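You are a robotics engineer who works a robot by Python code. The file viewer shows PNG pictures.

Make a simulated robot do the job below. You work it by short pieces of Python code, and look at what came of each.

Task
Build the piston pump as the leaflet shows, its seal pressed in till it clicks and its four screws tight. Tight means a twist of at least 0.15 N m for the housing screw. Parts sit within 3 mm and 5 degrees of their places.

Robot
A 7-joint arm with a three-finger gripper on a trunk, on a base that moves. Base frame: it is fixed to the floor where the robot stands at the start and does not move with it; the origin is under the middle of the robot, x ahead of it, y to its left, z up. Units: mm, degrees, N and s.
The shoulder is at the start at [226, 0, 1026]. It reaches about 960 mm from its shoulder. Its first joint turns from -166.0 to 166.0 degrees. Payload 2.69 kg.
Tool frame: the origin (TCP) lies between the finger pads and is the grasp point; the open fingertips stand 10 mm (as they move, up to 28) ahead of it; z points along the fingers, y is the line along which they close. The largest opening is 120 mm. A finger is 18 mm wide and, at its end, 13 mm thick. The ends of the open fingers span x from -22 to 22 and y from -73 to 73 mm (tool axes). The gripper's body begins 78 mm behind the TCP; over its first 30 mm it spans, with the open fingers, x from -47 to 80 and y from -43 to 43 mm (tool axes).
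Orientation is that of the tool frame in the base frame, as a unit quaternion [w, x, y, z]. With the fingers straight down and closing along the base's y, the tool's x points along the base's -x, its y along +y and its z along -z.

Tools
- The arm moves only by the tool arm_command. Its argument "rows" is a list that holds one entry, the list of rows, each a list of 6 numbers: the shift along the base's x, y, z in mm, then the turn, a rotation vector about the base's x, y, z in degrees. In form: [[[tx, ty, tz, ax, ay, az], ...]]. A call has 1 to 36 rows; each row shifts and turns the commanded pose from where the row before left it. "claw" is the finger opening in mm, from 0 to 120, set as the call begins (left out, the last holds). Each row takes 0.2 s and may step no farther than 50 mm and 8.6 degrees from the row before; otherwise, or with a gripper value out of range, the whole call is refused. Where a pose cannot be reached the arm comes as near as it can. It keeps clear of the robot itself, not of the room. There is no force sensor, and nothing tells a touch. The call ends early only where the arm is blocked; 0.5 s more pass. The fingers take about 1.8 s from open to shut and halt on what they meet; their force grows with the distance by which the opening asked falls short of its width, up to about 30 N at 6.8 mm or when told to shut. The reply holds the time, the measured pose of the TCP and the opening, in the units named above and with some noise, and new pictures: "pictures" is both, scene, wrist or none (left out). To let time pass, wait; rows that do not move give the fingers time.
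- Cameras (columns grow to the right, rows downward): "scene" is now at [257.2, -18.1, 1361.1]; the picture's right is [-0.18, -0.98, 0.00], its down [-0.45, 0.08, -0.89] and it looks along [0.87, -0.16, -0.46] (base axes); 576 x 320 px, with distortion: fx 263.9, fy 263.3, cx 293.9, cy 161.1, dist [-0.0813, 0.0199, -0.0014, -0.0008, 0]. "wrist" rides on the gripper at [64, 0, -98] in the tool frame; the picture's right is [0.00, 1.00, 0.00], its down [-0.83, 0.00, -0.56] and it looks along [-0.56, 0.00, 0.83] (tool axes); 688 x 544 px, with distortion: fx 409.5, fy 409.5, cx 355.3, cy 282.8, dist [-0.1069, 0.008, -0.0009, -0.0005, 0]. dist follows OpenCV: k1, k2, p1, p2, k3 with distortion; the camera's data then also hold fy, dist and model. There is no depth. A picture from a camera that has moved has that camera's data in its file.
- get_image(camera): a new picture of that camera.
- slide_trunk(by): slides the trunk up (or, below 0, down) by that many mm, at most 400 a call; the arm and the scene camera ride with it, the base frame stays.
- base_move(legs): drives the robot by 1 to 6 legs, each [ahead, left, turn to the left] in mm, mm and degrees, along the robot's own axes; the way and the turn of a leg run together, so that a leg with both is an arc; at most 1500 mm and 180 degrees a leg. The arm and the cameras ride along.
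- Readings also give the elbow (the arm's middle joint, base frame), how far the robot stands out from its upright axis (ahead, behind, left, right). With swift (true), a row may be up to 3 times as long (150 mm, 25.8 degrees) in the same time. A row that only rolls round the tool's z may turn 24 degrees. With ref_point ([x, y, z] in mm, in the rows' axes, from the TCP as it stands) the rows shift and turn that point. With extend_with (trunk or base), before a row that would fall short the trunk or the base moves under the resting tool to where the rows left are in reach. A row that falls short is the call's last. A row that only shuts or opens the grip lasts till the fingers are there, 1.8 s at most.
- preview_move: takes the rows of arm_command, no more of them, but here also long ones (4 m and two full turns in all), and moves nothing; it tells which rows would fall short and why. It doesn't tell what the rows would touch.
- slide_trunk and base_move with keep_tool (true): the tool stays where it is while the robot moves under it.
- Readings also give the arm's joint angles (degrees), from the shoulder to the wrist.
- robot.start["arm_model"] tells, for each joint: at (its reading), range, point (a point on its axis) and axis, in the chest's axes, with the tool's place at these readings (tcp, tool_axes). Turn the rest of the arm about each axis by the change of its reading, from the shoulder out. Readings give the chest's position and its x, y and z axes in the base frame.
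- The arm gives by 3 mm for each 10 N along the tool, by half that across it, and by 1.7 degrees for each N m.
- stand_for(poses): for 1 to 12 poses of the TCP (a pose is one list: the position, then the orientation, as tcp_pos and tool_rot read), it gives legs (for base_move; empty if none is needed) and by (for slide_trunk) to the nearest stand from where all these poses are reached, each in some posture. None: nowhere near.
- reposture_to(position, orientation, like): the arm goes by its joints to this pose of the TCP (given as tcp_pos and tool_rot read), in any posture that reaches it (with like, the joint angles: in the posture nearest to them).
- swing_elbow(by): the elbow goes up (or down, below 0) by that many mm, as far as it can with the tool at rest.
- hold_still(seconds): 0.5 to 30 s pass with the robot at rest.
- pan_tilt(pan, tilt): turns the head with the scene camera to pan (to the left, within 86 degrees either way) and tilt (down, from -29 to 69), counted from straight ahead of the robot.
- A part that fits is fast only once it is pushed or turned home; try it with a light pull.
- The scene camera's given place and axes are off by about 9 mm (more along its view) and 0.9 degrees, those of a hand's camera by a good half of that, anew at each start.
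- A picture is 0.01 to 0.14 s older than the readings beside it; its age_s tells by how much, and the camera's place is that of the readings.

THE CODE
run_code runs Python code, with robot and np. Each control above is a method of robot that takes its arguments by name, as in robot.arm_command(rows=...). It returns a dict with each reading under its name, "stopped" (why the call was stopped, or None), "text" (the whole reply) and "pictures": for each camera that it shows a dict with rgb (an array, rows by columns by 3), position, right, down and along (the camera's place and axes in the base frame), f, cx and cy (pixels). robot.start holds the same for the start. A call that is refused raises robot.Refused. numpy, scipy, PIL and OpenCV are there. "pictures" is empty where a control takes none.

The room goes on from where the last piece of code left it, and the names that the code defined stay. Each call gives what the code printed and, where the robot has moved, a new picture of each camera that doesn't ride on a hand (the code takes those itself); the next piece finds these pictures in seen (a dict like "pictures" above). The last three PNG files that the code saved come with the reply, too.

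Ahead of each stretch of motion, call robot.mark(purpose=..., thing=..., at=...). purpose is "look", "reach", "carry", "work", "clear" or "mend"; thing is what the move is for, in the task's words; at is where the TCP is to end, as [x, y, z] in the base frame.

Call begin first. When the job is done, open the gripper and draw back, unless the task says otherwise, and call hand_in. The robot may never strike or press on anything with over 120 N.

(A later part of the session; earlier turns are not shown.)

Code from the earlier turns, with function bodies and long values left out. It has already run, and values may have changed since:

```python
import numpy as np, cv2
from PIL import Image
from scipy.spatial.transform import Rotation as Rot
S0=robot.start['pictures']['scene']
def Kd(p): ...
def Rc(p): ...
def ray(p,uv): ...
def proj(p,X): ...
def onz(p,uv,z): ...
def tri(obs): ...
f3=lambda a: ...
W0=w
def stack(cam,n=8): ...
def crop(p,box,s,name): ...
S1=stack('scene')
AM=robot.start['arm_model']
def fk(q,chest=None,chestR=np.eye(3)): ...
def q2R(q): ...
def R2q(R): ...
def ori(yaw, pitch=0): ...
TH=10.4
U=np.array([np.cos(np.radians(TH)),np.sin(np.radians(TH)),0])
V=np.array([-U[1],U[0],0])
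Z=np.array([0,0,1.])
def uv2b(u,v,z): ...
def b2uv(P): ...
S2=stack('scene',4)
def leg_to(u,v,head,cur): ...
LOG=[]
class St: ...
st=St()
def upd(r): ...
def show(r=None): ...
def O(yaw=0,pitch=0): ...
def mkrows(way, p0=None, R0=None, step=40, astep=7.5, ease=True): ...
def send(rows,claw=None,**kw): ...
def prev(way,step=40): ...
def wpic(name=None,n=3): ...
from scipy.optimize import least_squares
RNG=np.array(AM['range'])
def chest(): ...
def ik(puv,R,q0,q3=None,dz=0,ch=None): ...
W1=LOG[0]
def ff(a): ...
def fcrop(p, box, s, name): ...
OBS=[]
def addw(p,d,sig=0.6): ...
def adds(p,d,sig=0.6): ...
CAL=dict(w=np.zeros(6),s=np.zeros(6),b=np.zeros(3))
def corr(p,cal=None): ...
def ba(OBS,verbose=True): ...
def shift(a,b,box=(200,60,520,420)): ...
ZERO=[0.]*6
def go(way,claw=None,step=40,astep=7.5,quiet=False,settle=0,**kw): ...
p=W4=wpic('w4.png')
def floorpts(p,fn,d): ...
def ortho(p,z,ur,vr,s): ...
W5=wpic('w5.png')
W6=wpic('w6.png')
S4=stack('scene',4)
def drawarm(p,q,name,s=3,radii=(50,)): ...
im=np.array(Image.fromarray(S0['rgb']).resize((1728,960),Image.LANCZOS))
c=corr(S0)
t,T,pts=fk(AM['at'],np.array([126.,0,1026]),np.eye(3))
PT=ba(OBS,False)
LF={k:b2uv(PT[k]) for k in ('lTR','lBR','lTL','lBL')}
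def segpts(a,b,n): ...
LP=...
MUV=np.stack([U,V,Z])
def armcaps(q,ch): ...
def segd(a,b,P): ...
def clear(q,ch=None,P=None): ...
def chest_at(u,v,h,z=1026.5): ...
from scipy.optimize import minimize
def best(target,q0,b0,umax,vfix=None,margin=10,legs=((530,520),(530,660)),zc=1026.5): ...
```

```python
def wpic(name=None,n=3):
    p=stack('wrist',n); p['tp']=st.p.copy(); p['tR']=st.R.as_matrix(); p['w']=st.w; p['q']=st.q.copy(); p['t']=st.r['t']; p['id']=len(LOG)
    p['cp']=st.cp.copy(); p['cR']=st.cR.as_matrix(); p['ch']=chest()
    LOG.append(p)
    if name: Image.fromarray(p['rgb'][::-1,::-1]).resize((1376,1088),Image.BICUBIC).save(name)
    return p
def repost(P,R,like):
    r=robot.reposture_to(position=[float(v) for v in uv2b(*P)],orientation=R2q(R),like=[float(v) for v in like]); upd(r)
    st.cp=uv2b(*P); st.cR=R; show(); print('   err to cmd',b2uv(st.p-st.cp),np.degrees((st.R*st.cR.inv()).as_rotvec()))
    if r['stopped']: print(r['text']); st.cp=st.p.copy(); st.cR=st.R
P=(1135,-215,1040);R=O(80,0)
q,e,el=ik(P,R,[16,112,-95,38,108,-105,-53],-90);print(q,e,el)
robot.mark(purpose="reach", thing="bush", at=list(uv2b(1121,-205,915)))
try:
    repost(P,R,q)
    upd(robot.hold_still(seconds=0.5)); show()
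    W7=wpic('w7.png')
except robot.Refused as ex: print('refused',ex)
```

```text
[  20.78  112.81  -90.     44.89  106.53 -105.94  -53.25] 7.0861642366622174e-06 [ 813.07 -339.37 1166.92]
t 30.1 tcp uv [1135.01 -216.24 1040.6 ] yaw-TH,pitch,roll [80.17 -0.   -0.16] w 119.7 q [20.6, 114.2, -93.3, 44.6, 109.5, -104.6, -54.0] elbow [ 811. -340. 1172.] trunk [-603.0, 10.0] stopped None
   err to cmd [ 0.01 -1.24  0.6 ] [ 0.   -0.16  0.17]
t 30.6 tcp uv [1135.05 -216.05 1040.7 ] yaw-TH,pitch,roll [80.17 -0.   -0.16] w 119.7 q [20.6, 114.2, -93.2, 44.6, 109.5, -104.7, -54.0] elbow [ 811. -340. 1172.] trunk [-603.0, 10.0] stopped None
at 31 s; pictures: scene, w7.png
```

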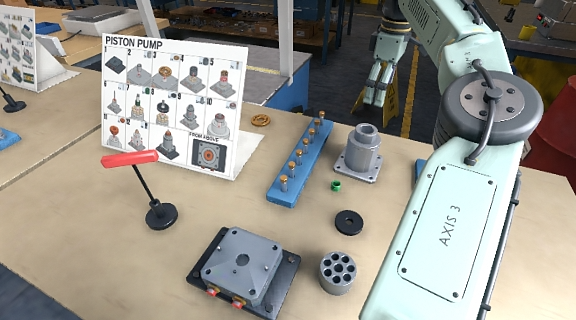

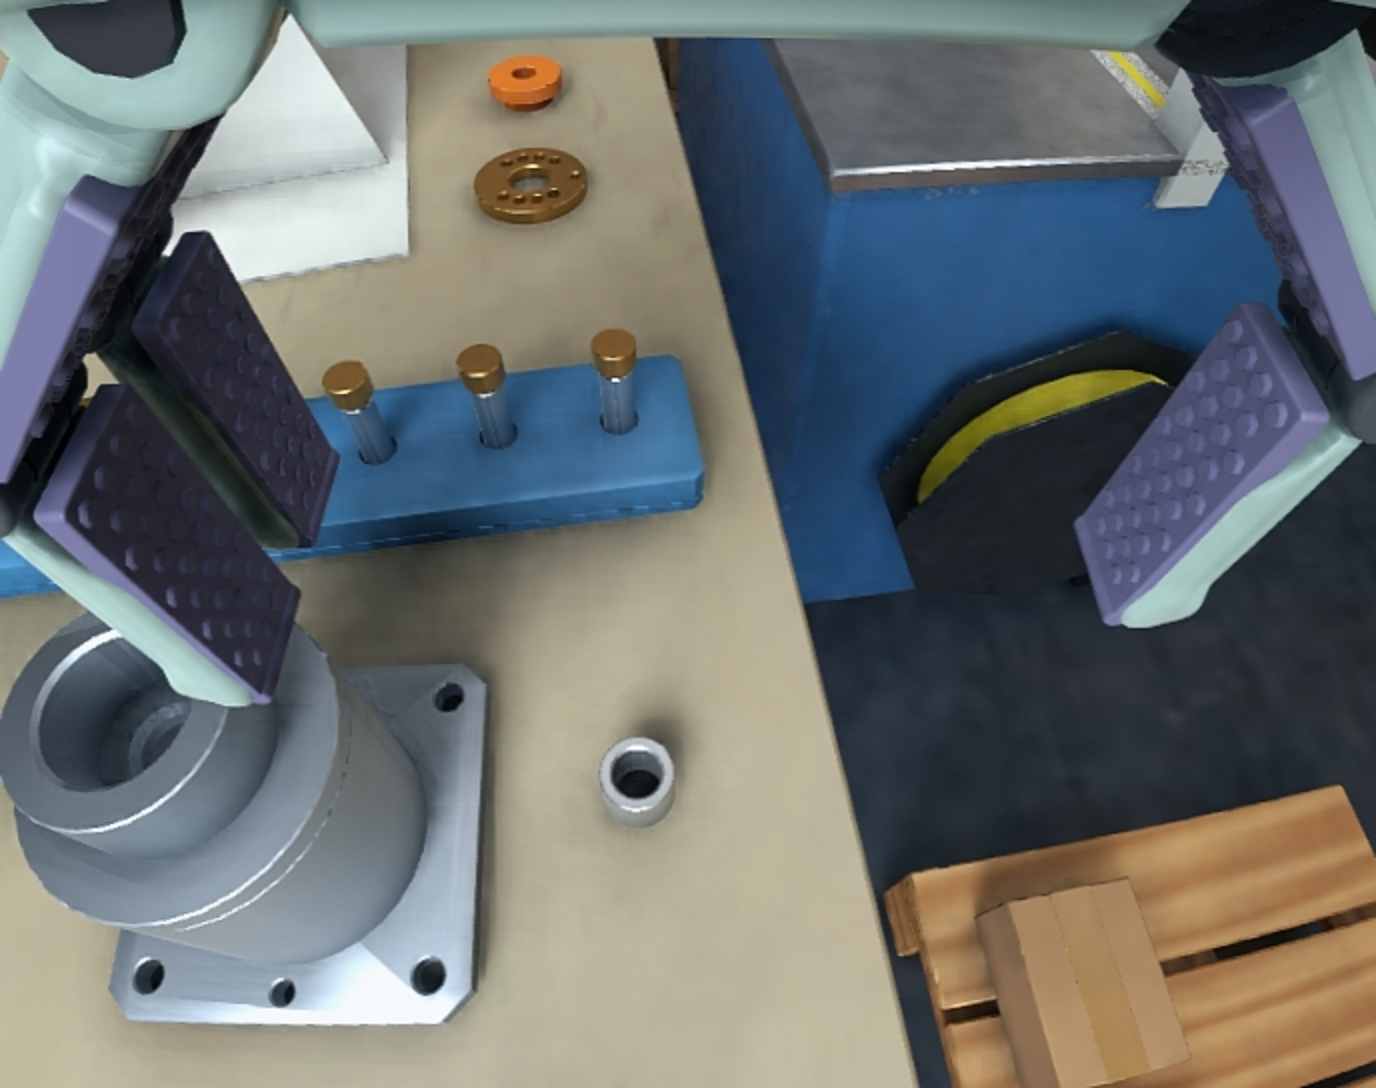

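```python
from scipy.ndimage import map_coordinates, gaussian_filter, gaussian_filter1d
# ---- wrist camera model: tool pose x mount; everything in bench (u,v,z) axes from here on
M0R=np.array([[0,-0.8305,-0.557],[1,0,0],[0,-0.557,0.8305]]); Uu,_,Vt=np.linalg.svd(M0R); M0R=Uu@Vt
M0R=Rot.from_matrix([p['tR'].T@Rc(p) for p in LOG]).mean().as_matrix(); M0t=np.array([64,0,-98.])
print(M0R)
MC=dict(e=np.array([-0.3,4.5,2,0,0.6,-0.15]))  # tool-axes shift, camera-axes rotation
def toolpose(p):
    Rs=[p['tR'],Rc(p)@M0R.T]
    if 'cp' in p and p.get('usecmd',True): Rs.append(p['cR'])
    R=Rot.from_matrix(Rs).mean().as_matrix()
    ts=[p['tp'],p['position']-R@M0t]
    if 'cp' in p and p.get('usecmd',True): ts.append(p['cp'])
    return MUV@np.mean(ts,0),MUV@R
class Cam:
    def __init__(s,p,t,R): s.p=p;s.t=t;s.R=R;s.K,s.d=Kd(p)
    def proj(s,X):
        Y=(np.asarray(X,float)-s.t)@s.R; z=np.maximum(Y[...,2],1e-6); x=Y[...,0]/z;y=Y[...,1]/z;r2=x*x+y*y;d=s.d;k=1+d[0]*r2+d[1]*r2*r2
        return np.stack([s.K[0,0]*(x*k+2*d[2]*x*y+d[3]*(r2+2*x*x))+s.K[0,2],s.K[1,1]*(y*k+d[2]*(r2+2*y*y)+2*d[3]*x*y)+s.K[1,2]],-1)
    def ray(s,uv):
        n=cv2.undistortPointsIter(np.array(uv,float).reshape(-1,1,2),s.K,s.d,None,None,(3,50,1e-9)).reshape(-1,2)
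        v=np.c_[n,np.ones(len(n))]@s.R.T; v/=np.linalg.norm(v,axis=1)[:,None]; return v[0] if np.ndim(uv)==1 else v
    def on(s,uv,z,ax=2):
        v=s.ray(uv); return s.t+v*((z-s.t[ax])/v[...,ax])[...,None]
def mount(e=None):
    e=MC['e'] if e is None else e
    return M0t+e[:3],M0R@Rot.from_rotvec(np.radians(e[3:])).as_matrix()
def tpose(p,d=None):
    if '_tp' not in p: p['_tp']=toolpose(p)
    t,R=p['_tp']; d=p.get('d',np.zeros(6)) if d is None else d
    return t+d[:3],Rot.from_rotvec(np.radians(d[3:])).as_matrix()@R
def cam(p,e=None,d=None):
    t,R=tpose(p,d); mt,mR=mount(e); return Cam(p,t+R@mt,R@mR)
def camT(p,e=None): return Cam(p,*mount(e))
def samp(p,uv,sig=0.0):
    im=p['rgb'].astype(np.float32)
    if sig: im=cv2.GaussianBlur(im,(0,0),sig)
    return np.stack([map_coordinates(im[...,k],[uv[...,1],uv[...,0]],order=3,mode='nearest') for k in range(3)],-1)
def fitcirc(c,C,r,srch=1.5,pol=0,arc=(0,360),fixr=False,it=3,wts=(1/3,1/3,1/3),A=np.eye(3),full=False,n=120):
    # horizontal circle (plane axes A[:,0],A[:,1]); pol=+1: brighter outside
    C=np.array(C,float); th=np.radians(np.concatenate([np.linspace(a,b,max(8,int(n*(b-a)/360)),endpoint=False) for a,b in np.reshape(arc,(-1,2))])); e=np.cos(th)[:,None]*A[:,0]+np.sin(th)[:,None]*A[:,1]
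    for k in range(it):
        s=srch*(1 if k==0 else 0.6); rr=r+np.linspace(-s,s,41)
        X=C+e[:,None,:]*rr[None,:,None]; I=samp(c.p,c.proj(X),0.5)
        g=np.gradient(I,axis=1); g=np.linalg.norm(g,axis=2) if pol==0 else pol*(g@np.array(wts))
        j=np.clip(g[:,1:-1].argmax(1)+1,1,39); i=np.arange(len(th)); a,b,cc=g[i,j-1],g[i,j],g[i,j+1]
        ok=(b>=a)&(b>=cc)&(b>0); off=np.where(ok,0.5*(a-cc)/np.minimum(a-2*b+cc,-1e-9),0); re=rr[j]+off*(rr[1]-rr[0])
        w=np.where(ok,np.clip(b/np.percentile(b,60),0,1),0); P2=np.c_[np.cos(th),np.sin(th)]*re[:,None]; r0=r
        sol=least_squares(lambda x:np.r_[w*(np.linalg.norm(P2-x[:2],axis=1)-x[2]),(x[2]-r0)*(100 if fixr else 0)],[0,0,r],loss='cauchy',f_scale=0.15)
        E=C+P2[:,:1]*A[:,0]+P2[:,1:]*A[:,1]; C=C+sol.x[0]*A[:,0]+sol.x[1]*A[:,1]; r=sol.x[2]
    res=np.abs(sol.fun[:-1][w>0.3]); q=np.median(res) if len(res) else 9
    return (C,r,q,E[w>0.3]) if full else (C,r,q)
def circ(C,r,n=90,A=np.eye(3)):
    th=np.linspace(0,2*np.pi,n); return np.array(C)+r*(np.cos(th)[:,None]*A[:,0]+np.sin(th)[:,None]*A[:,1])
def view(c,X,half=40,s=8,curves=(),pts=(),gain=1.0):
    # upright (flipped) crop about the projection of X with overlays
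    uv=c.proj(X) if len(X)==3 else np.array(X,float); hw,hh=(half,half) if np.isscalar(half) else half
    x0=int(round(uv[0]))+hw;y0=int(round(uv[1]))+hh
    gx,gy=np.meshgrid(x0-(np.arange(2*hw*s)+.5)/s,y0-(np.arange(2*hh*s)+.5)/s)
    im=cv2.remap(c.p['rgb'],gx.astype(np.float32),gy.astype(np.float32),cv2.INTER_CUBIC)
    if gain!=1: im=(255*(im/255.)**(1/gain)).astype(np.uint8)
    cols=[(255,0,0),(0,255,0),(255,0,255),(0,255,255),(255,255,0)]
    for k,cu in enumerate(curves):
        for a in (np.array([x0,y0])-c.proj(cu))*s-.5: cv2.circle(im,(int(round(a[0])),int(round(a[1]))),1,cols[k%5],-1)
    for P in pts:
        a=(np.array([x0,y0])-(c.proj(P) if len(P)==3 else np.array(P)))*s-.5; cv2.drawMarker(im,(int(round(a[0])),int(round(a[1]))),(255,0,0),cv2.MARKER_CROSS,12,1)
    view.last=(x0,y0,s); view.all.append(view.last)
    return im
view.all=[]
def unview(xy,par=None):
    x0,y0,s=par or view.last; return np.array([x0,y0])-(np.array(xy,float)+.5)/s
def save(name,*ims,cols=None):
    cols=cols or len(ims); h=max(i.shape[0] for i in ims);w=max(i.shape[1] for i in ims); rows=-(-len(ims)//cols)
    o=np.zeros((h*rows,w*cols,3),np.uint8)
    for k,i in enumerate(ims): o[(k//cols)*h:(k//cols)*h+i.shape[0],(k%cols)*w:(k%cols)*w+i.shape[1]]=i
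    Image.fromarray(o).save(name)
ct=camT(W5)
a=view(ct,ff((270,570)),(55,80),7);pa=view.last; b=view(ct,ff((1130,560)),(55,80),7);pb=view.last
save('a.png',a,b);print(pa,pb)
for a_,y in (((270,699),60),((299,594),60),((312,545),60),((338,458),60),((1107,623),-60),((1077,527),-60)): print(ct.on(ff(a_),y,1))
```

```text
[[ 0.   -0.83 -0.56]
 [ 1.    0.    0.  ]
 [ 0.   -0.56  0.83]]
(607, 338, 7) (177, 343, 7)
[24.   60.    8.05]
[ 7.49 60.    8.08]
[-0.89 60.    7.8 ]
[-17.89  60.     7.93]
[  9.94 -60.    10.79]
[ -7.3 -60.   11. ]
at 31 s; pictures: a.png
```

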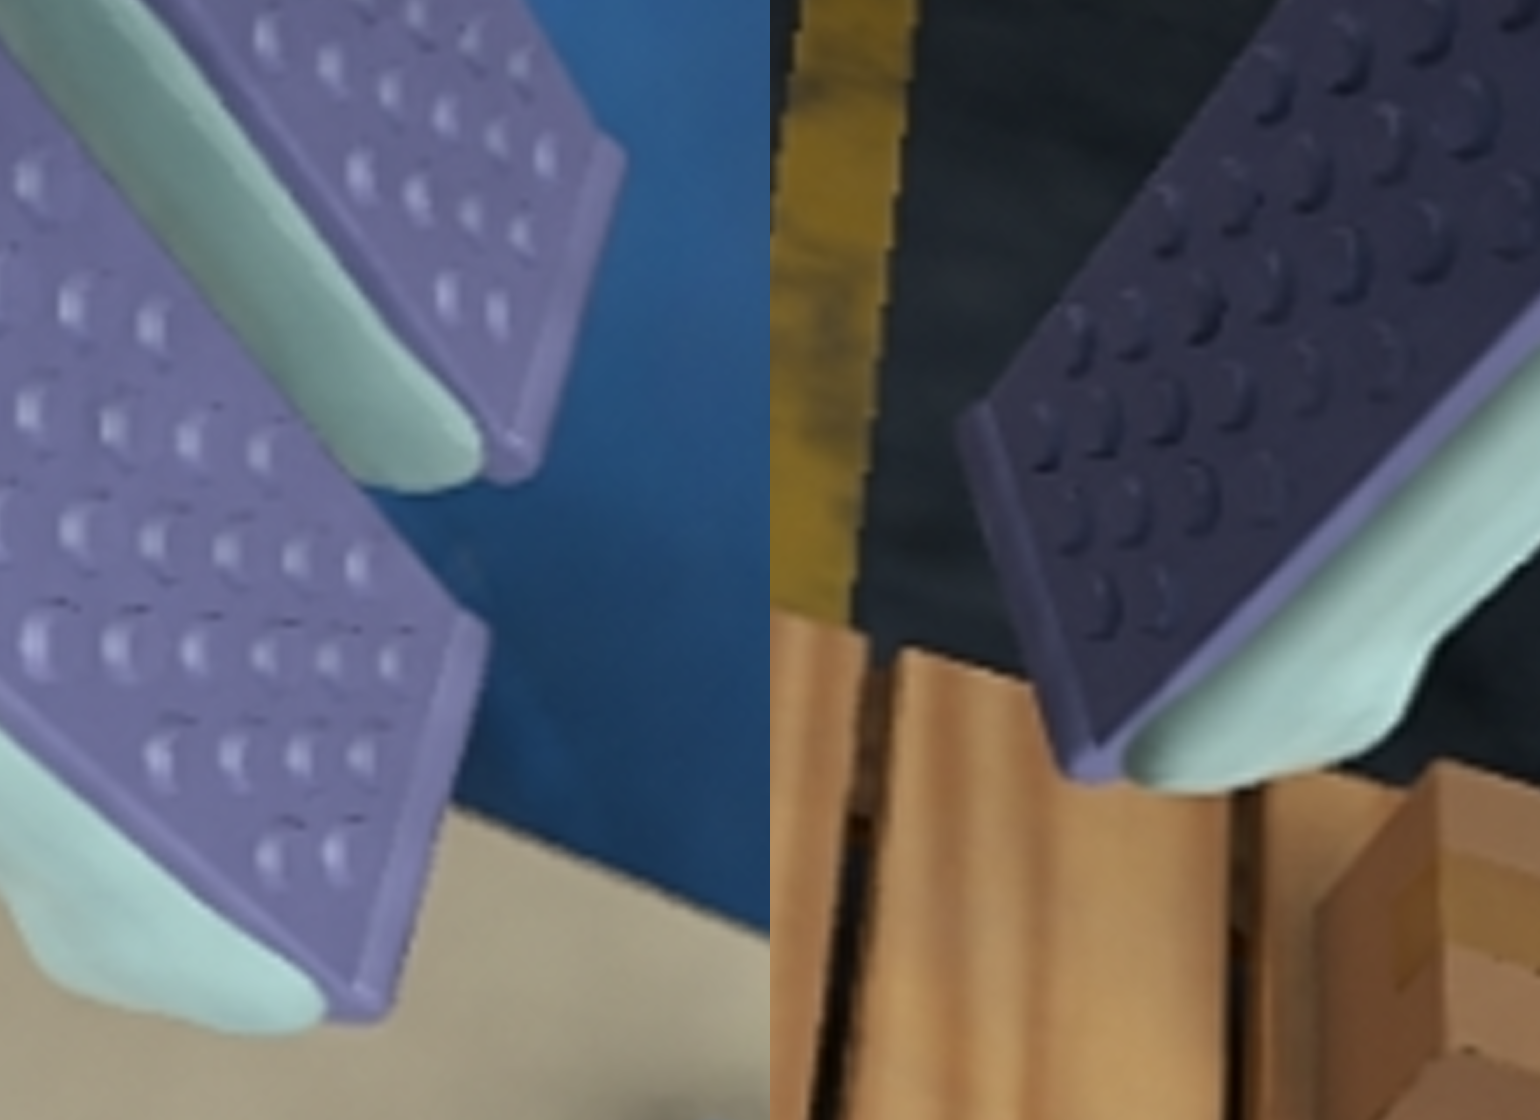

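```python
FING=[(unview((360,990),pa),1,1,1),(unview((452,612),pa),1,1,-1),(unview((515,435),pa),1,-1,1),(unview((595,135),pa),1,-1,-1),(unview((325,745),pb),-1,0,1),(unview((220,400),pb),-1,0,-1)]
WO={}
def ob(p,name,uv,sig=0.3): WO[(p['id'],name)]=(np.array(uv,float),sig)
for p,n,uv,s in OBS:
    if p.get('cam')!='s': ob(p,n,uv,0.8)
for k,a in dict(p7=(614,345),p6=(480,361),p5=(346,378),bush=(637,768),vp=(530,179),foot=(409,255),hh_fl=(449,696),hh_fr=(429,974),hh_r=(282,992),hh_nr=(148,975),seal=(525,72)).items(): ob(W7,k,ff(a),0.8)
ob(W4,'seal',ff((632,472)),0.8)
PX={}; FP=np.array([9.,8,13,0])
def triw(n):
    A=np.zeros((3,3));b=np.zeros(3)
    for (i,k),(uv,s) in WO.items():
        if k==n: c=cam(LOG[i]);v=c.ray(uv);M=np.eye(3)-np.outer(v,v);A+=M;b+=M@c.t
    return np.linalg.solve(A,b)
EXTRA=[]  # functions (PX dict)-> residuals
def baw(show_=(),sp=0.5,sr=0.12):
    global FP
    names=sorted({k for (i,k) in WO if sum(kk==k for (_,kk) in WO)>1}); ids=sorted({i for (i,k) in WO if k in names})
    G={i:[(names.index(k),uv,s) for (j,k),(uv,s) in WO.items() if j==i and k in names] for i in ids}
    G={i:(np.array([a[0] for a in g]),np.array([a[1] for a in g]),np.array([a[2] for a in g])[:,None]) for i,g in G.items()}
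    nI=len(ids); SD=np.array([[sp]*3+[sr]*3 if 'cp' in LOG[i] else [0.9]*3+[0.15]*3 for i in ids])
    def f(x,det=False):
        e=x[:6];fp=x[6:10];D=x[10:10+6*nI].reshape(-1,6);X=x[10+6*nI:].reshape(-1,3);res=[];out={}
        for k,i in enumerate(ids):
            ix,uv,s=G[i]; r_=(cam(LOG[i],e,D[k]).proj(X[ix])-uv); res.append((r_/s).ravel()); out[i]=r_
        ct=camT(LOG[0],e); Pf=np.array([[b*fp[2]+c*fp[1],a*(59.85+fp[3]),fp[0]] for _,a,b,c in FING])
        rf=ct.proj(Pf)-np.array([u[0] for u in FING]); res.append(rf.ravel()/0.5)
        res+= [e/[3,3,4,.5,.5,.5],(fp-[9,8,13,0])/[1,.5,.5,.5],(D/SD).ravel()]
        for fn in EXTRA: res.append(np.atleast_1d(fn(dict(zip(names,X)),e)))
        return (out,rf) if det else np.concatenate(res)
    x0=np.r_[MC['e'],FP,np.ravel([LOG[i].get('d',np.zeros(6)) for i in ids]),np.ravel([PX[n] if n in PX else triw(n) for n in names])]
    s=least_squares(f,x0,loss='soft_l1',f_scale=2,x_scale='jac'); x=s.x; sd=np.sqrt(np.diag(np.linalg.inv(s.jac.T@s.jac)))
    MC['e']=x[:6];FP=x[6:10]
    for k,i in enumerate(ids): LOG[i]['d']=x[10+6*k:16+6*k]
    PX.update(zip(names,x[10+6*nI:].reshape(-1,3)))
    out,rf=f(x,True); print('mount',x[:6],'sd',sd[:6],'fing',FP,'fing res',np.abs(rf).max().round(2))
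    if show_=='all':
        for i in ids: print(i,LOG[i]['d'],'maxres',np.abs(out[i]).max().round(2),names[G[i][0][np.abs(out[i]).max(1).argmax()]])
    for n in (names if show_=='all' else show_):
        if n in names: j=10+6*nI+3*names.index(n); print(n,PX[n],sd[j:j+3])
baw('all')
```

```text
mount [-2.25  3.03  2.33  0.29  0.81  0.1 ] sd [0.68 0.41 1.08 0.2  0.15 0.06] fing [ 8.63  8.52 13.02  0.75] fing res 1.03
0 [-0.11  0.43  0.26  0.07 -0.07  0.1 ] maxres 1.12 bush
1 [-0.    0.09  1.2   0.01 -0.04  0.06] maxres 0.64 hh_nr
2 [ 0.03 -0.11  0.05 -0.02 -0.01 -0.  ] maxres 0.07 lBR
3 [-0.38 -0.06 -0.35 -0.02  0.    0.02] maxres 0.26 p7
4 [ 0.55 -0.56 -0.39 -0.04 -0.04 -0.05] maxres 0.54 p6
5 [-0.31  0.94 -0.38  0.09 -0.   -0.08] maxres 0.42 sc4
6 [ 0.07 -0.2  -0.07 -0.03 -0.02  0.03] maxres 0.54 bush
bush [1123.05 -205.81  899.24] [0.68 0.72 2.14]
foot [1046.78   70.38  878.27] [1.02 2.72 3.51]
hh_fr [1057.4  -250.78  887.18] [0.84 0.75 2.04]
hh_nr [ 975.42 -242.53  887.45] [0.94 0.69 1.6 ]
hh_r [1015.77 -250.76  887.43] [0.87 0.7  1.68]
htop [1033.97 -205.76  980.33] [1.96 0.9  2.25]
lBR [856.39  62.44 880.82] [1.13 1.   1.62]
p3 [951.98 -68.75 936.13] [0.9  0.78 1.65]
p4 [997.61 -69.19 935.97] [0.83 0.82 1.8 ]
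p5 [1043.39  -70.05  936.23] [0.69 0.83 1.77]
p6 [1089.28  -70.57  936.37] [0.64 0.87 1.83]
p7 [1135.34  -71.25  936.14] [0.71 0.94 1.93]
sc1 [ 826.28 -389.05  905.34] [1.11 0.86 1.92]
sc2 [ 882.54 -385.85  904.58] [1.2  0.88 1.97]
sc3 [ 938.4  -382.57  904.02] [1.37 0.92 2.08]
sc4 [ 994.04 -380.18  902.89] [1.09 0.84 1.79]
seal [1114.5   212.66  893.33] [1.26 5.53 4.43]
vp [1110.89  113.7   884.44] [1.07 3.42 3.71]
at 31 s; pictures: none, as the robot has not moved
```

```python
go([((1123,-206,955),O(80,0))],claw=36,step=25,settle=4)
W8=wpic('w8.png')
```

```text
t 32.5 tcp uv [1123.38 -204.25  956.1 ] yaw-TH,pitch,roll [80.09  0.32 -0.16] w 35.7 q [27.4, 109.1, -93.6, 61.2, 108.6, -95.8, -45.7] elbow [ 810. -382. 1142.] trunk [-603.0, 10.0] stopped None
   err to cmd [0.38 1.75 1.1 ] [ 0.32 -0.16  0.09]
at 33 s; pictures: scene, w8.png
```

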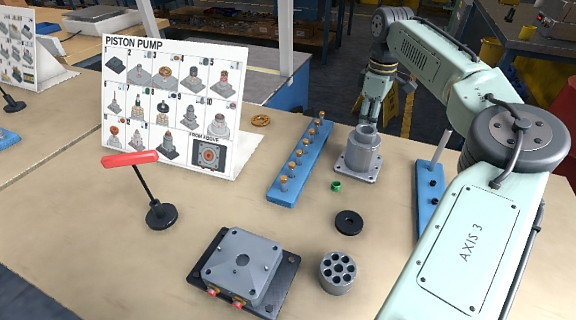

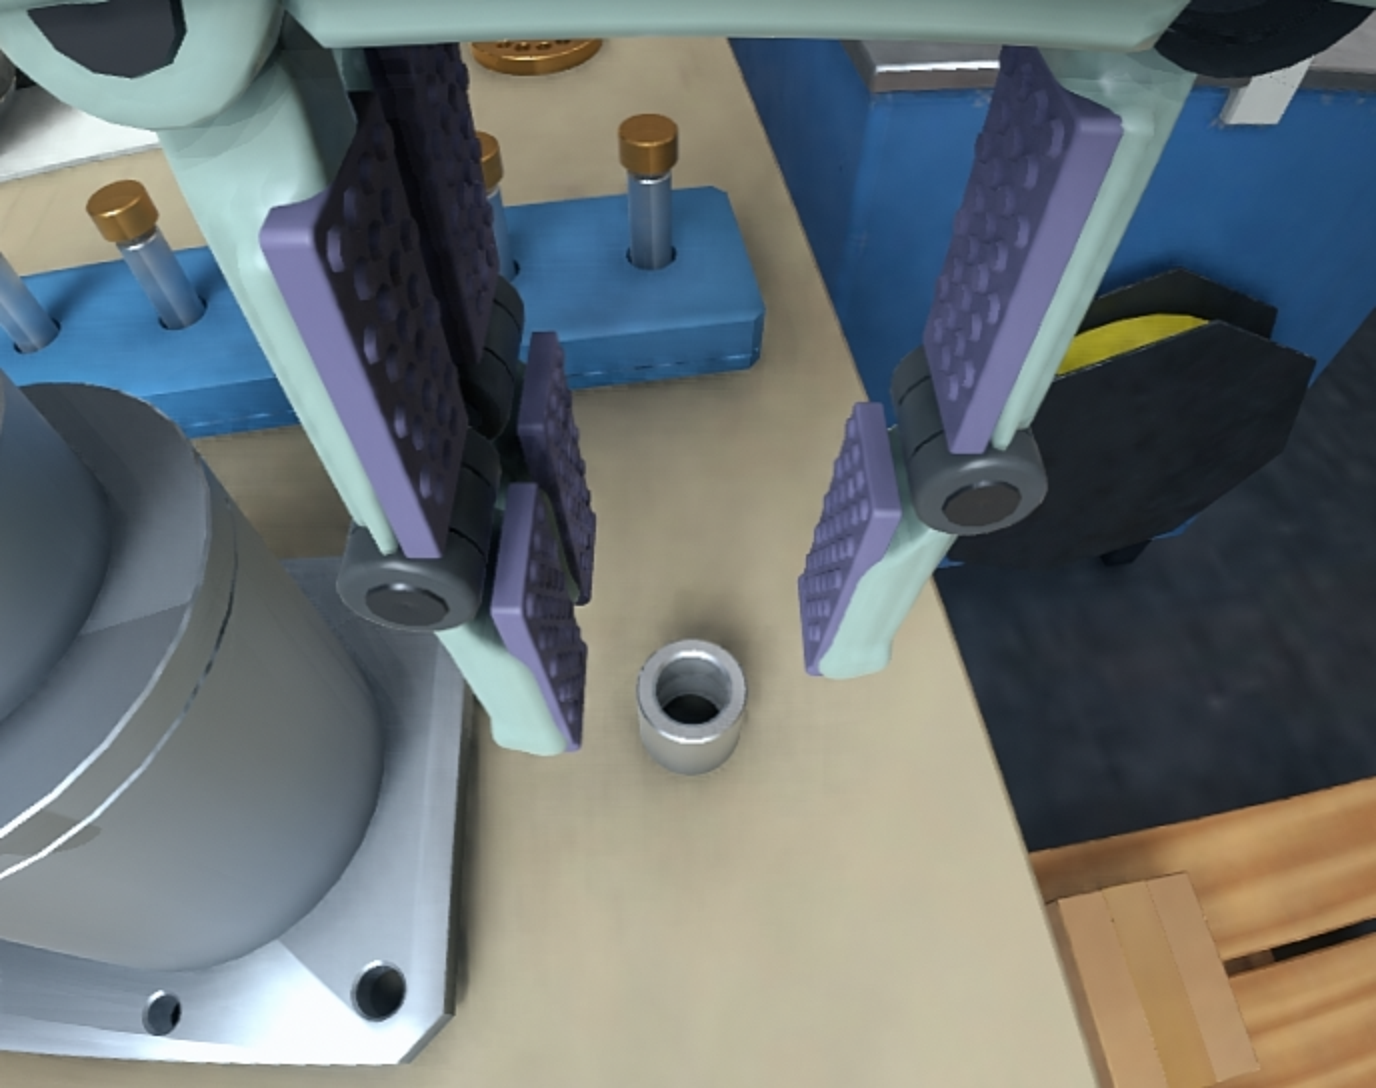

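```python
RAD={}
def meas(p,name,C,r,guess=None,sig=0.25,add=True,**kw):
    c=cam(p); C=np.array(C,float)
    if guess is not None: C=c.on(ff(guess),C[2])
    C2,r2,q=fitcirc(c,C,r,**kw)
    if add: ob(p,name,c.proj(C2),sig)
    print(p['id'],name,C2,'d',round(2*r2,2),'q',round(q,2))
    dist=np.linalg.norm(C2-c.t); h=int(max(r2*410/dist*1.5,14)); s=max(2,int(170/h))
    return view(c,C2,h,s,[circ(C2,r2,40)])
ims=[]
for p,g in ((W5,(782,1036)),(W7,(637,768)),(W8,(692,689))): ims.append(meas(p,'bush',PX['bush'],6.4,g,pol=1,srch=1.2))
for p,g in ((W7,(429,974)),(W8,(379,989))): ims.append(meas(p,'hh_fr',PX['hh_fr'],4,g,pol=1,srch=1.2))
for p,g in ((W7,(282,992)),(W8,(162,1012))): ims.append(meas(p,'hh_r',PX['hh_r'],3,g,pol=1,srch=1.2))
for p,g in ((W5,(352,783)),(W7,(614,345)),(W8,(648,128))): ims.append(meas(p,'p7',PX['p7'],7,g,srch=1.2))
for p,g in ((W7,(346,378)),(W8,(117,197))): ims.append(meas(p,'p5',PX['p5'],7,g,srch=1.2))
save('a.png',*ims,cols=4)
ct=camT(W8)
a=view(ct,ff((560,660)),(40,65),8);pa=view.last; b=view(ct,ff((830,610)),(40,65),8);pb=view.last
save('b.png',a,b)
```

```text
4 bush [1122.51 -206.6   899.24] d 15.16 q 0.12
6 bush [1122.42 -207.09  899.24] d 14.65 q 0.09
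7 bush [1122.86 -206.17  899.24] d 14.28 q 0.03
6 hh_fr [1057.09 -251.5   887.18] d 9.61 q 0.16
7 hh_fr [1057.65 -250.67  887.18] d 9.39 q 0.08
6 hh_r [1015.94 -251.25  887.43] d 6.96 q 0.11
7 hh_r [1016.17 -250.43  887.43] d 7.04 q 0.11
4 p7 [1134.97  -70.66  936.14] d 15.26 q 0.13
6 p7 [1135.21  -70.59  936.14] d 15.61 q 0.07
7 p7 [1135.84  -69.43  936.14] d 15.71 q 0.09
6 p5 [1042.63  -69.31  936.23] d 15.59 q 0.07
7 p5 [996.62 -66.97 936.23] d 15.75 q 0.1
at 33 s; pictures: a.png, b.png
```

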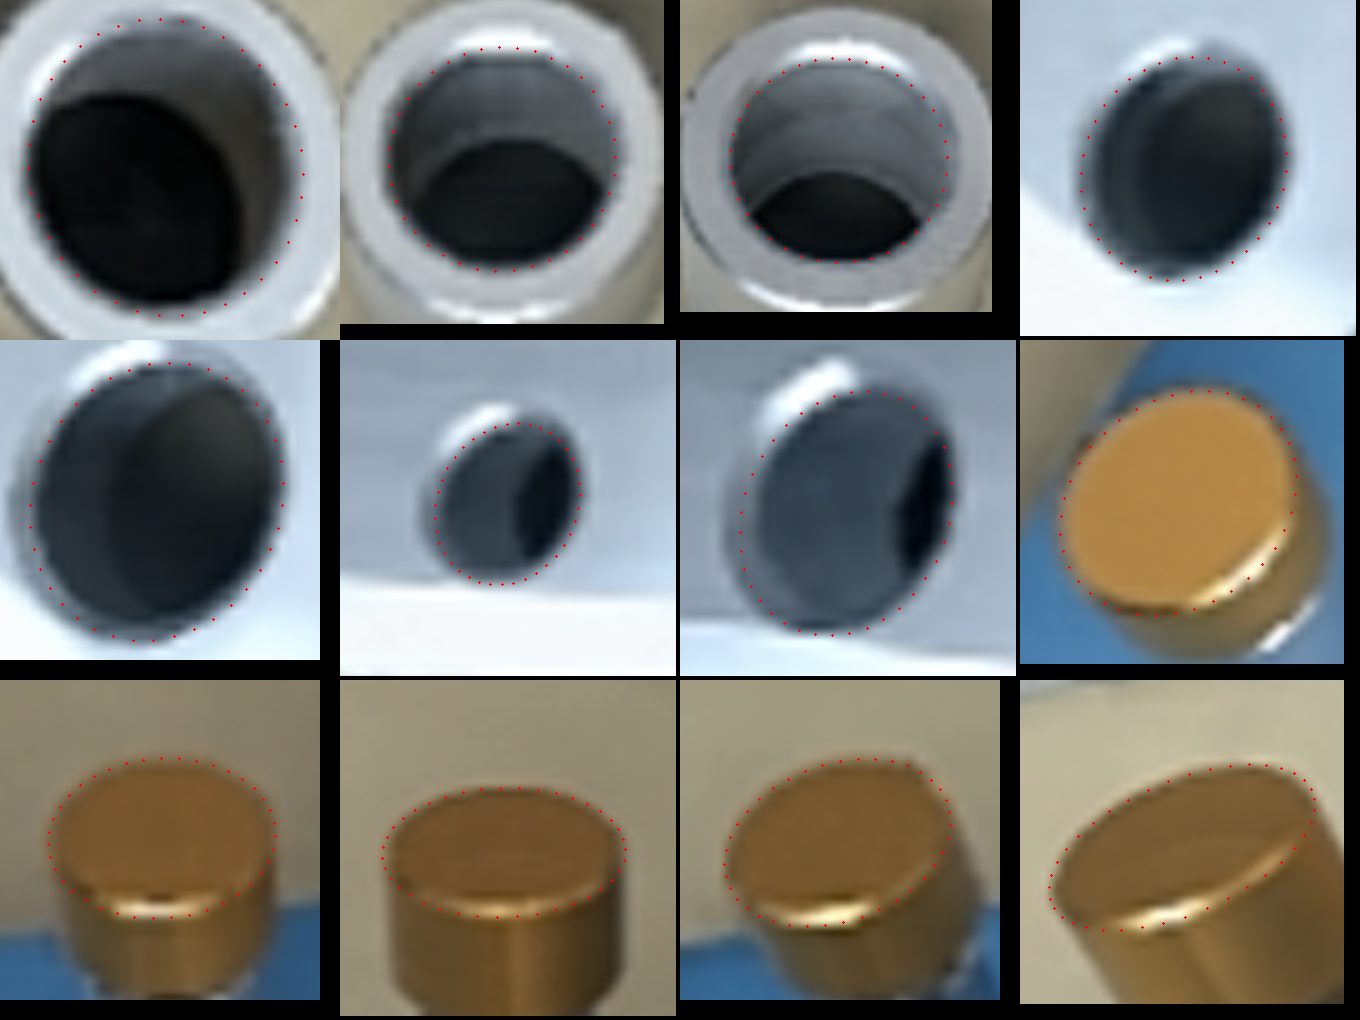

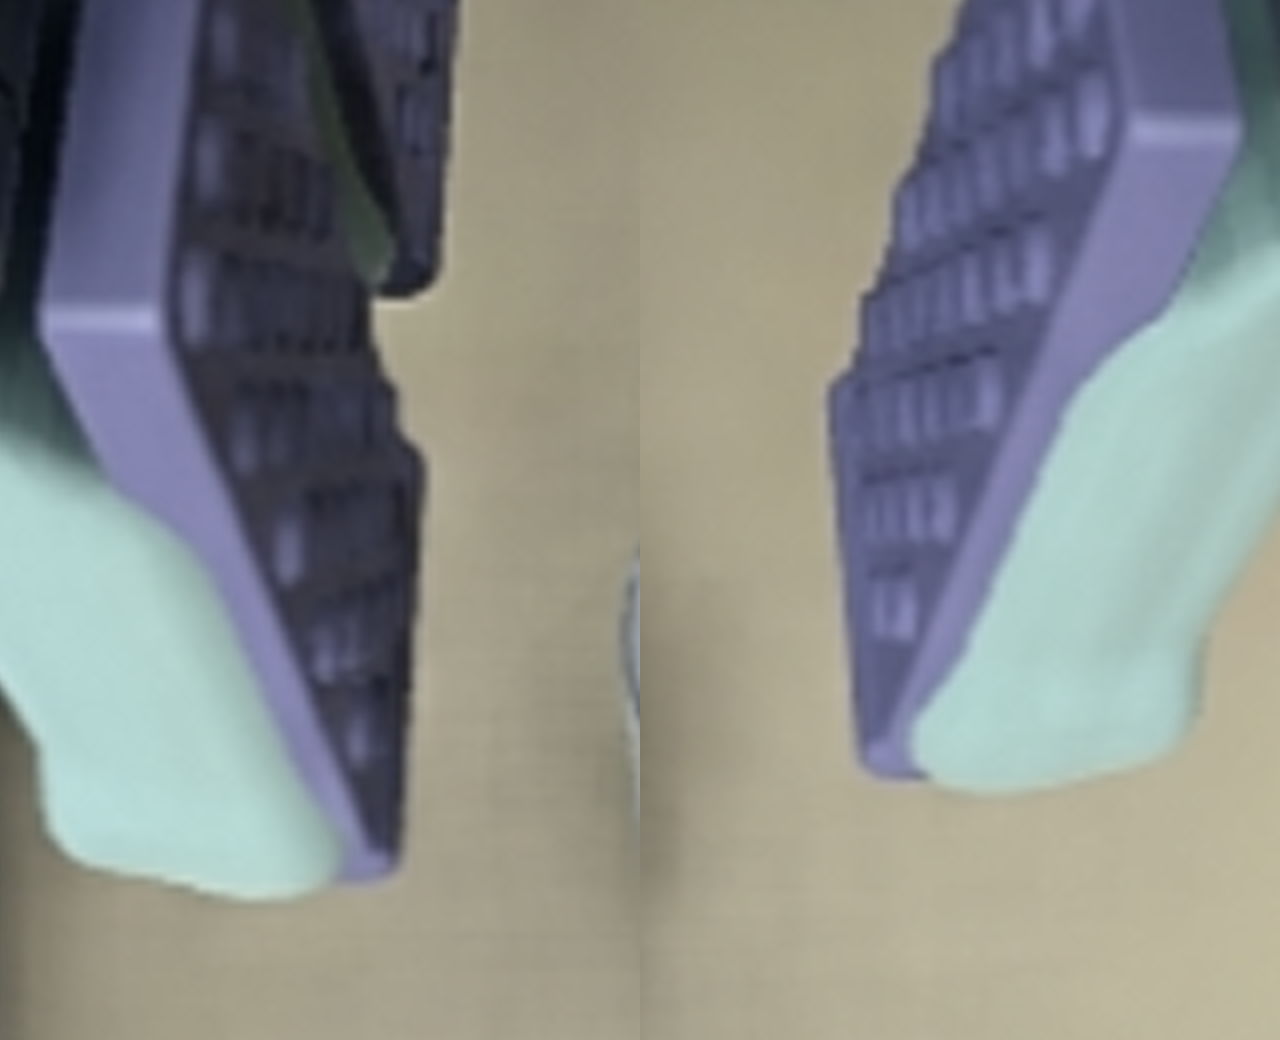

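```python
WO[(7,'p4')]=WO.pop((7,'p5'))
for k in list(WO):
    if k[1][0]=='p' or k[1].startswith('hh'): WO[k]=(WO[k][0],max(WO[k][1],0.45))
ims=[meas(p,'bush',PX['bush'],10.3,srch=1.0) for p in (W7,W8)]
save('a.png',*ims)
baw('all')
ct=camT(W8)
for uv,x in ((unview((378,853),pa),21.5),(unview((415,268),pa),-4.5),(unview((240,748),pb),8.5)): print(ct.on(uv,x,0))
for p in (W7,W8): t,R=tpose(p); print(t,b2uv(p['cp']),b2uv(p['tp']),MUV@(p['position']-p['cR']@M0t))
```

```text
6 bush [1122.58 -206.63  899.24] d 20.98 q 0.05
7 bush [1122.98 -205.8   899.24] d 20.93 q 0.04
mount [-2.21  3.1   2.55  0.23  0.78  0.09] sd [0.61 0.39 1.06 0.16 0.14 0.06] fing [ 8.67  8.51 13.01  0.69] fing res 1.04
0 [-0.1   0.52  0.31  0.09 -0.08  0.1 ] maxres 0.95 bush
1 [ 0.03  0.24  1.48  0.04 -0.04  0.07] maxres 0.61 htop
2 [ 0.08 -0.13  0.09 -0.02 -0.02 -0.  ] maxres 0.09 lBR
3 [-0.47 -0.11  0.01 -0.02 -0.01  0.02] maxres 0.37 p6
4 [ 0.73 -0.53 -0.3  -0.03 -0.04 -0.07] maxres 0.25 p6
5 [-0.25  0.97 -0.42  0.09 -0.01 -0.08] maxres 0.42 sc4
6 [ 0.18  0.06 -0.21 -0.01 -0.04  0.03] maxres 0.29 hh_nr
7 [-0.17 -0.33 -0.06 -0.03 -0.01  0.02] maxres 0.18 p7
bush [1122.78 -206.45  899.98] [0.41 0.56 1.59]
foot [1046.99   71.01  878.13] [0.92 2.55 3.04]
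hh_fr [1057.61 -250.98  887.34] [0.62 0.54 1.76]
hh_nr [ 975.96 -242.17  887.47] [0.79 0.62 1.42]
hh_r [1016.33 -250.75  887.53] [0.67 0.54 1.4 ]
htop [1034.58 -205.57  980.35] [1.92 0.88 2.06]
lBR [856.69  62.54 881.18] [1.   0.97 1.56]
p3 [952.17 -68.65 936.62] [0.76 0.75 1.57]
p4 [997.62 -69.3  937.13] [0.61 0.74 1.4 ]
p5 [1043.35  -70.07  937.19] [0.55 0.78 1.48]
p6 [1089.6   -70.43  936.47] [0.53 0.83 1.61]
p7 [1135.38  -70.99  936.76] [0.47 0.82 1.49]
sc1 [ 826.67 -388.99  905.2 ] [1.01 0.83 1.9 ]
sc2 [ 882.99 -385.79  904.48] [1.12 0.84 1.93]
sc3 [ 938.9  -382.52  903.97] [1.31 0.87 2.02]
sc4 [ 994.41 -380.11  903.07] [1.01 0.79 1.71]
seal [1114.8   213.52  893.35] [1.16 5.15 3.85]
vp [1111.16  114.36  884.42] [0.97 3.21 3.23]
[21.5  18.68 27.37]
[-4.5  18.94 28.31]
[  8.5  -18.59  27.71]
[1135.41 -216.17 1040.34] [1135. -215. 1040.] [1135.05 -216.05 1040.7 ] [1135.52 -217.66 1040.9 ]
[1122.89 -206.04  955.88] [1123. -206.  955.] [1123.38 -204.25  956.1 ] [1122.7  -207.17  956.5 ]
at 33 s; pictures: a.png
```

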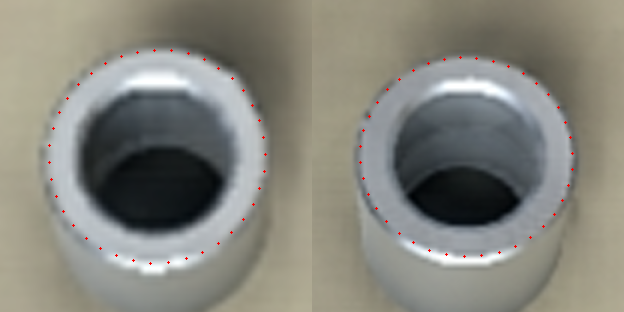

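```python
def grip(w,n=1):
    r=send([ZERO]*n,claw=w); print('grip',r['grip_width'],'t',r['t'],'err',b2uv(st.p-st.cp)); return r
go([((1122.9,-206,919),O(80,0))],step=18)
grip(12)
W9=wpic('w9.png')
```

```text
t 33.8 tcp uv [1123.17 -206.55  919.4 ] yaw-TH,pitch,roll [80.09  0.16 -0.16] w 35.7 q [28.2, 107.1, -95.7, 63.8, 107.9, -92.4, -44.8] elbow [ 809. -386. 1130.] trunk [-603.0, 10.0] stopped None
   err to cmd [ 0.27 -0.55  0.4 ] [ 0.16 -0.16  0.09]
grip 21.4 t 34.7 err [ 0.27 -0.55  0.5 ]
at 35 s; pictures: scene, w9.png
```

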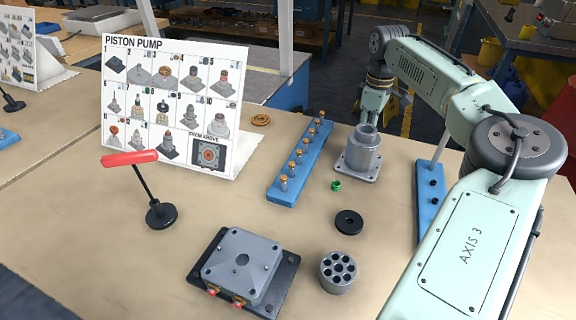

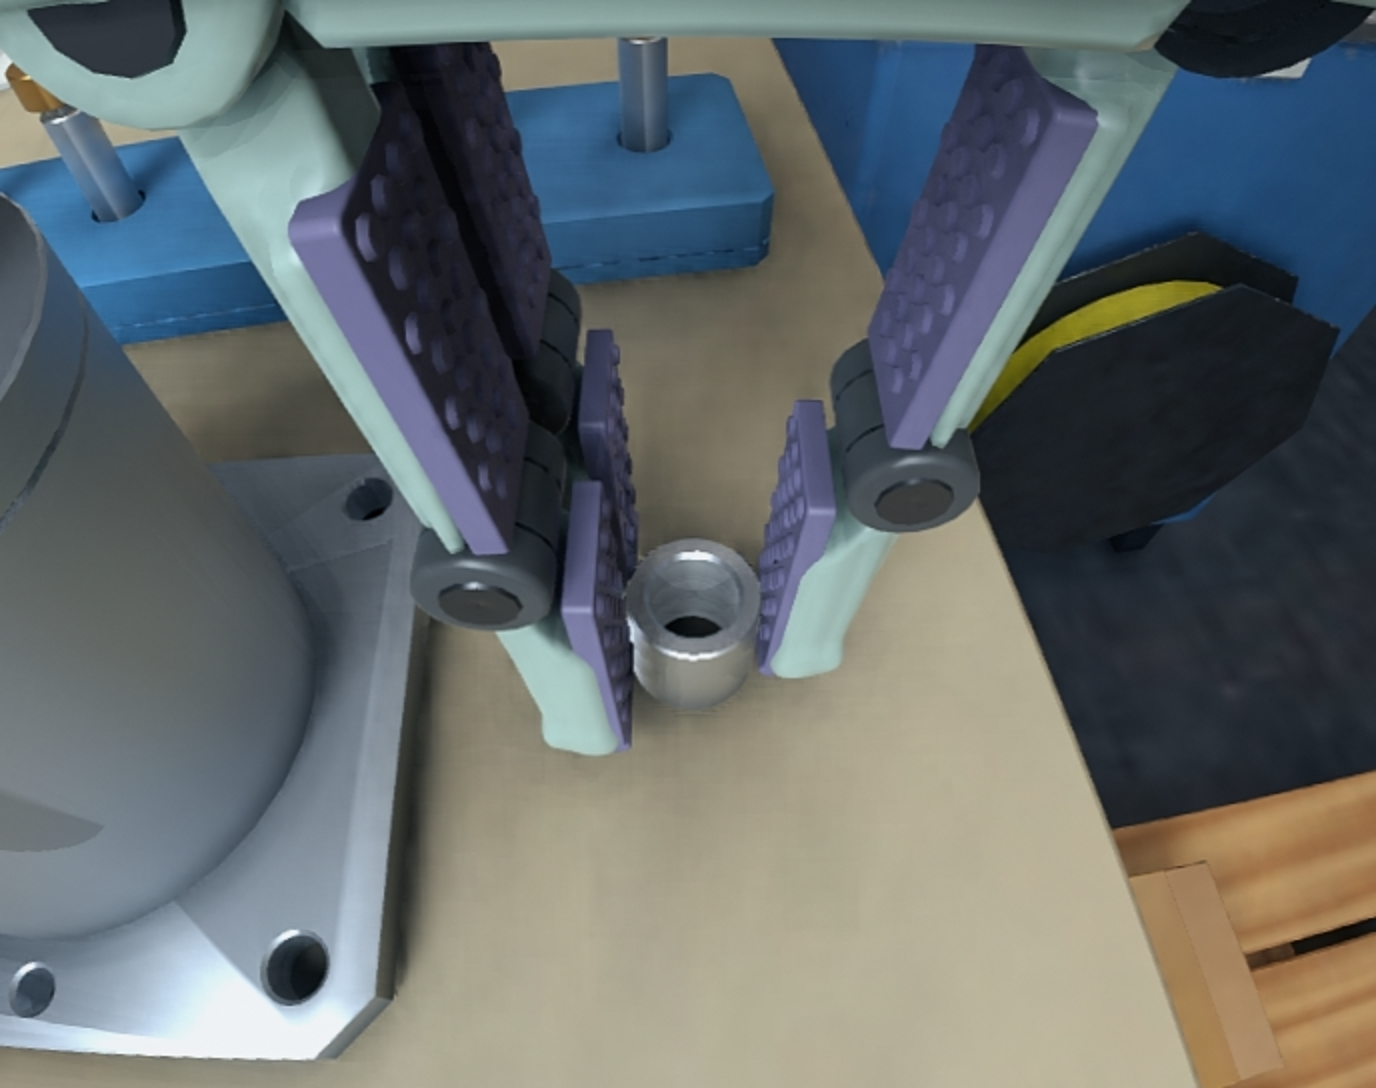

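```python
ct=camT(W9)
C,r_,q=fitcirc(ct,ct.on(ff((693,598)),19.0),10.5,srch=1.0,arc=[(-60,60),(120,240)]);print(C,2*r_,q)
way=[((1123,-206,1000),O(80,0)),((1090,-195,1048),O(80,0)),((800,-100,1048),O(80,0)),((670,-70,1020),O(80,0))]
prev(way+[((670,-70,958),O(80,0))])
robot.mark(purpose="carry", thing="bush", at=list(uv2b(670,-70,950)))
go(way,settle=2)
W10=wpic('w10.png')
```

```text
[-0.29  0.47 19.  ] 20.8378991667169 0.042443811062502106
18 every row is in reach
t 38.4 tcp uv [ 671.09  -69.99 1020.5 ] yaw-TH,pitch,roll [80.09 -0.08  0.08] w 21.4 q [32.6, 112.3, -52.8, 133.8, 131.9, -98.1, 32.1] elbow [ 779. -409. 1180.] trunk [-603.0, 10.0] stopped None
   err to cmd [1.09 0.01 0.5 ] [-0.08  0.08  0.09]
at 38 s; pictures: scene, w10.png
```

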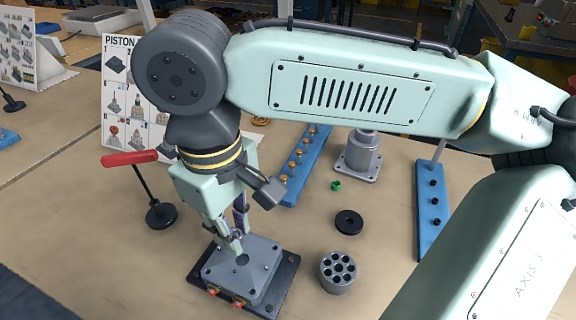

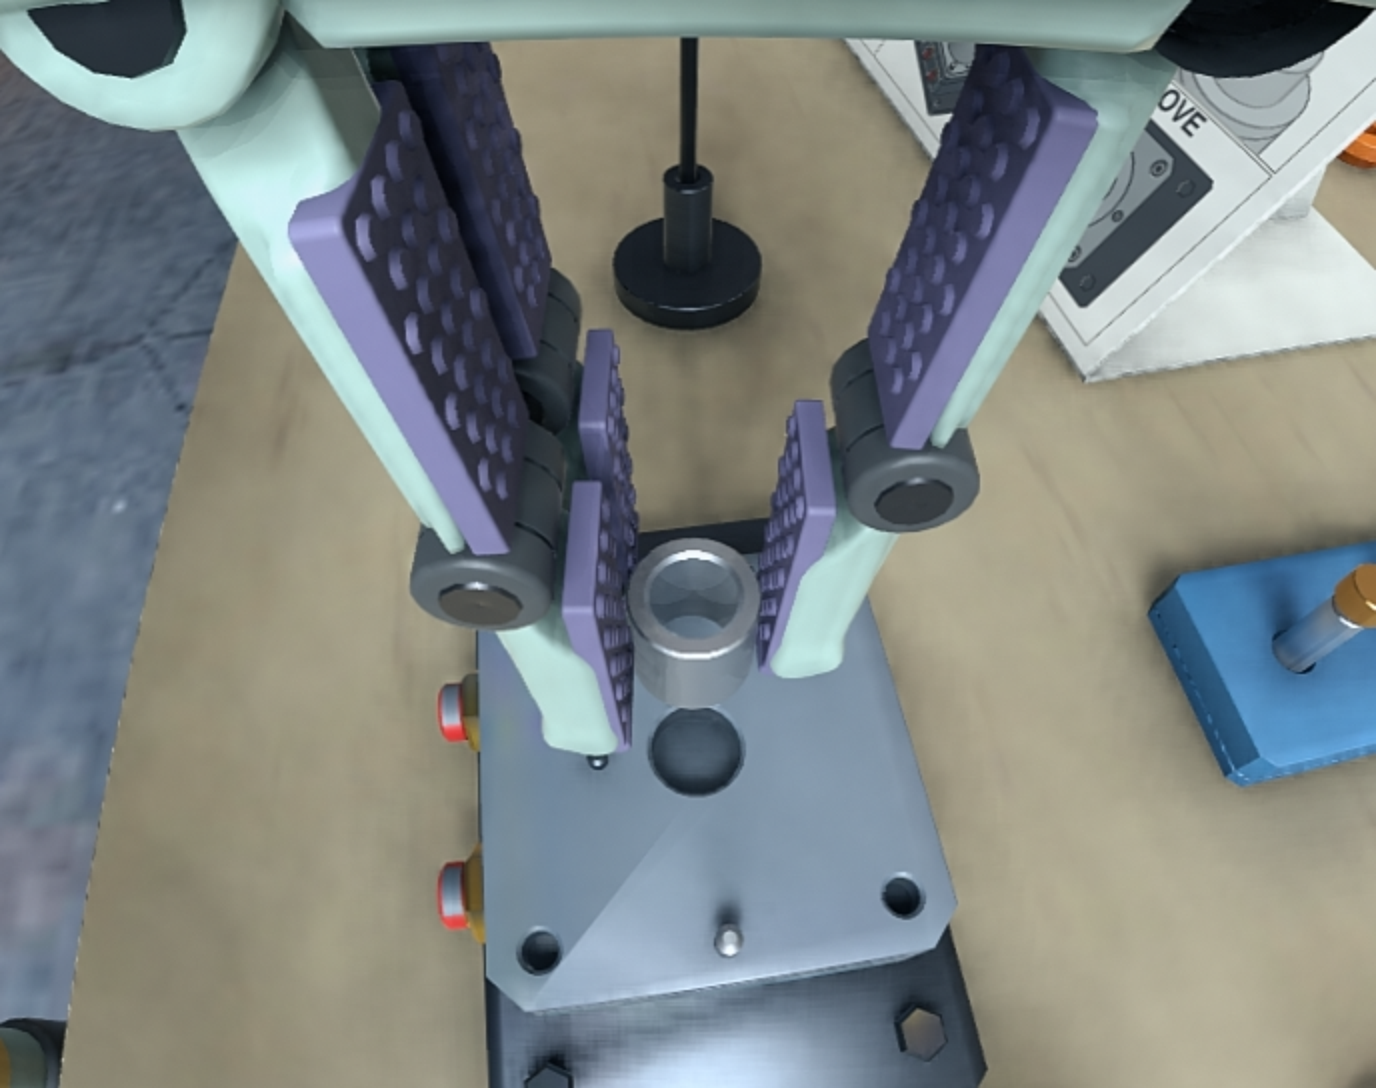

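```python
ims=[]
for z in (919.5,):
    ims.append(meas(W10,'bh',(670,-70,z),11.8,(696,750),pol=1,srch=1.2))
    ims.append(meas(W10,'b_nr',(670,-70,z),4.3,(540,950),pol=1,srch=1.2))
    ims.append(meas(W10,'b_fr',(670,-70,z),4.3,(903,895),pol=1,srch=1.2))
save('a.png',*ims)
c=cam(W10)
for z in (916,918,920,922):
    a,b,m=[c.on(WO[(W10['id'],k)][0],z) for k in ('b_nr','b_fr','bh')]
    d=(b-a)/np.linalg.norm(b-a); n=np.array([-d[1],d[0],0])
    print(z,np.linalg.norm(a-b),m,(a+b)/2+n*np.linalg.norm(a-b)/2,np.degrees(np.arctan2(d[1],d[0])))
ct=camT(W10)
C,r_,q=fitcirc(ct,ct.on(ff((693,598)),19.0),10.5,srch=1.0,arc=[(-60,60),(120,240)]);print(C,2*r_,q)
C2,r2,q=fitcirc(ct,C+[0,0,21.5],11,srch=1.0,arc=[(-70,70)],fixr=True);print(C2,q)
save('b.png',view(ct,C+[0,0,10],70,7,[circ(C,r_),circ(C2,11),circ([0,0.3,41],11)]))
```

```text
9 bh [672.18 -69.58 919.5 ] d 22.69 q 0.14
9 b_nr [ 630.28 -109.21  919.5 ] d 9.19 q 0.08
9 b_fr [ 711.97 -111.58  919.5 ] d 9.06 q 0.09
916 83.17731054248102 [672.45 -68.49 916.  ] [672.58 -68.46 916.  ] -1.6603713669012499
918 82.34494313356777 [672.3  -69.11 918.  ] [672.43 -69.09 918.  ] -1.6603713669012468
920 81.51257572465462 [672.14 -69.73 920.  ] [672.27 -69.71 920.  ] -1.6603713669012516
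922 80.68020831574148 [671.98 -70.36 922.  ] [672.11 -70.33 922.  ] -1.660371366901246
[-0.01  0.41 19.  ] 21.70952065791247 0.02550064666480096
[-0.32  0.47 40.5 ] 0.04273676314077117
at 38 s; pictures: a.png, b.png
```

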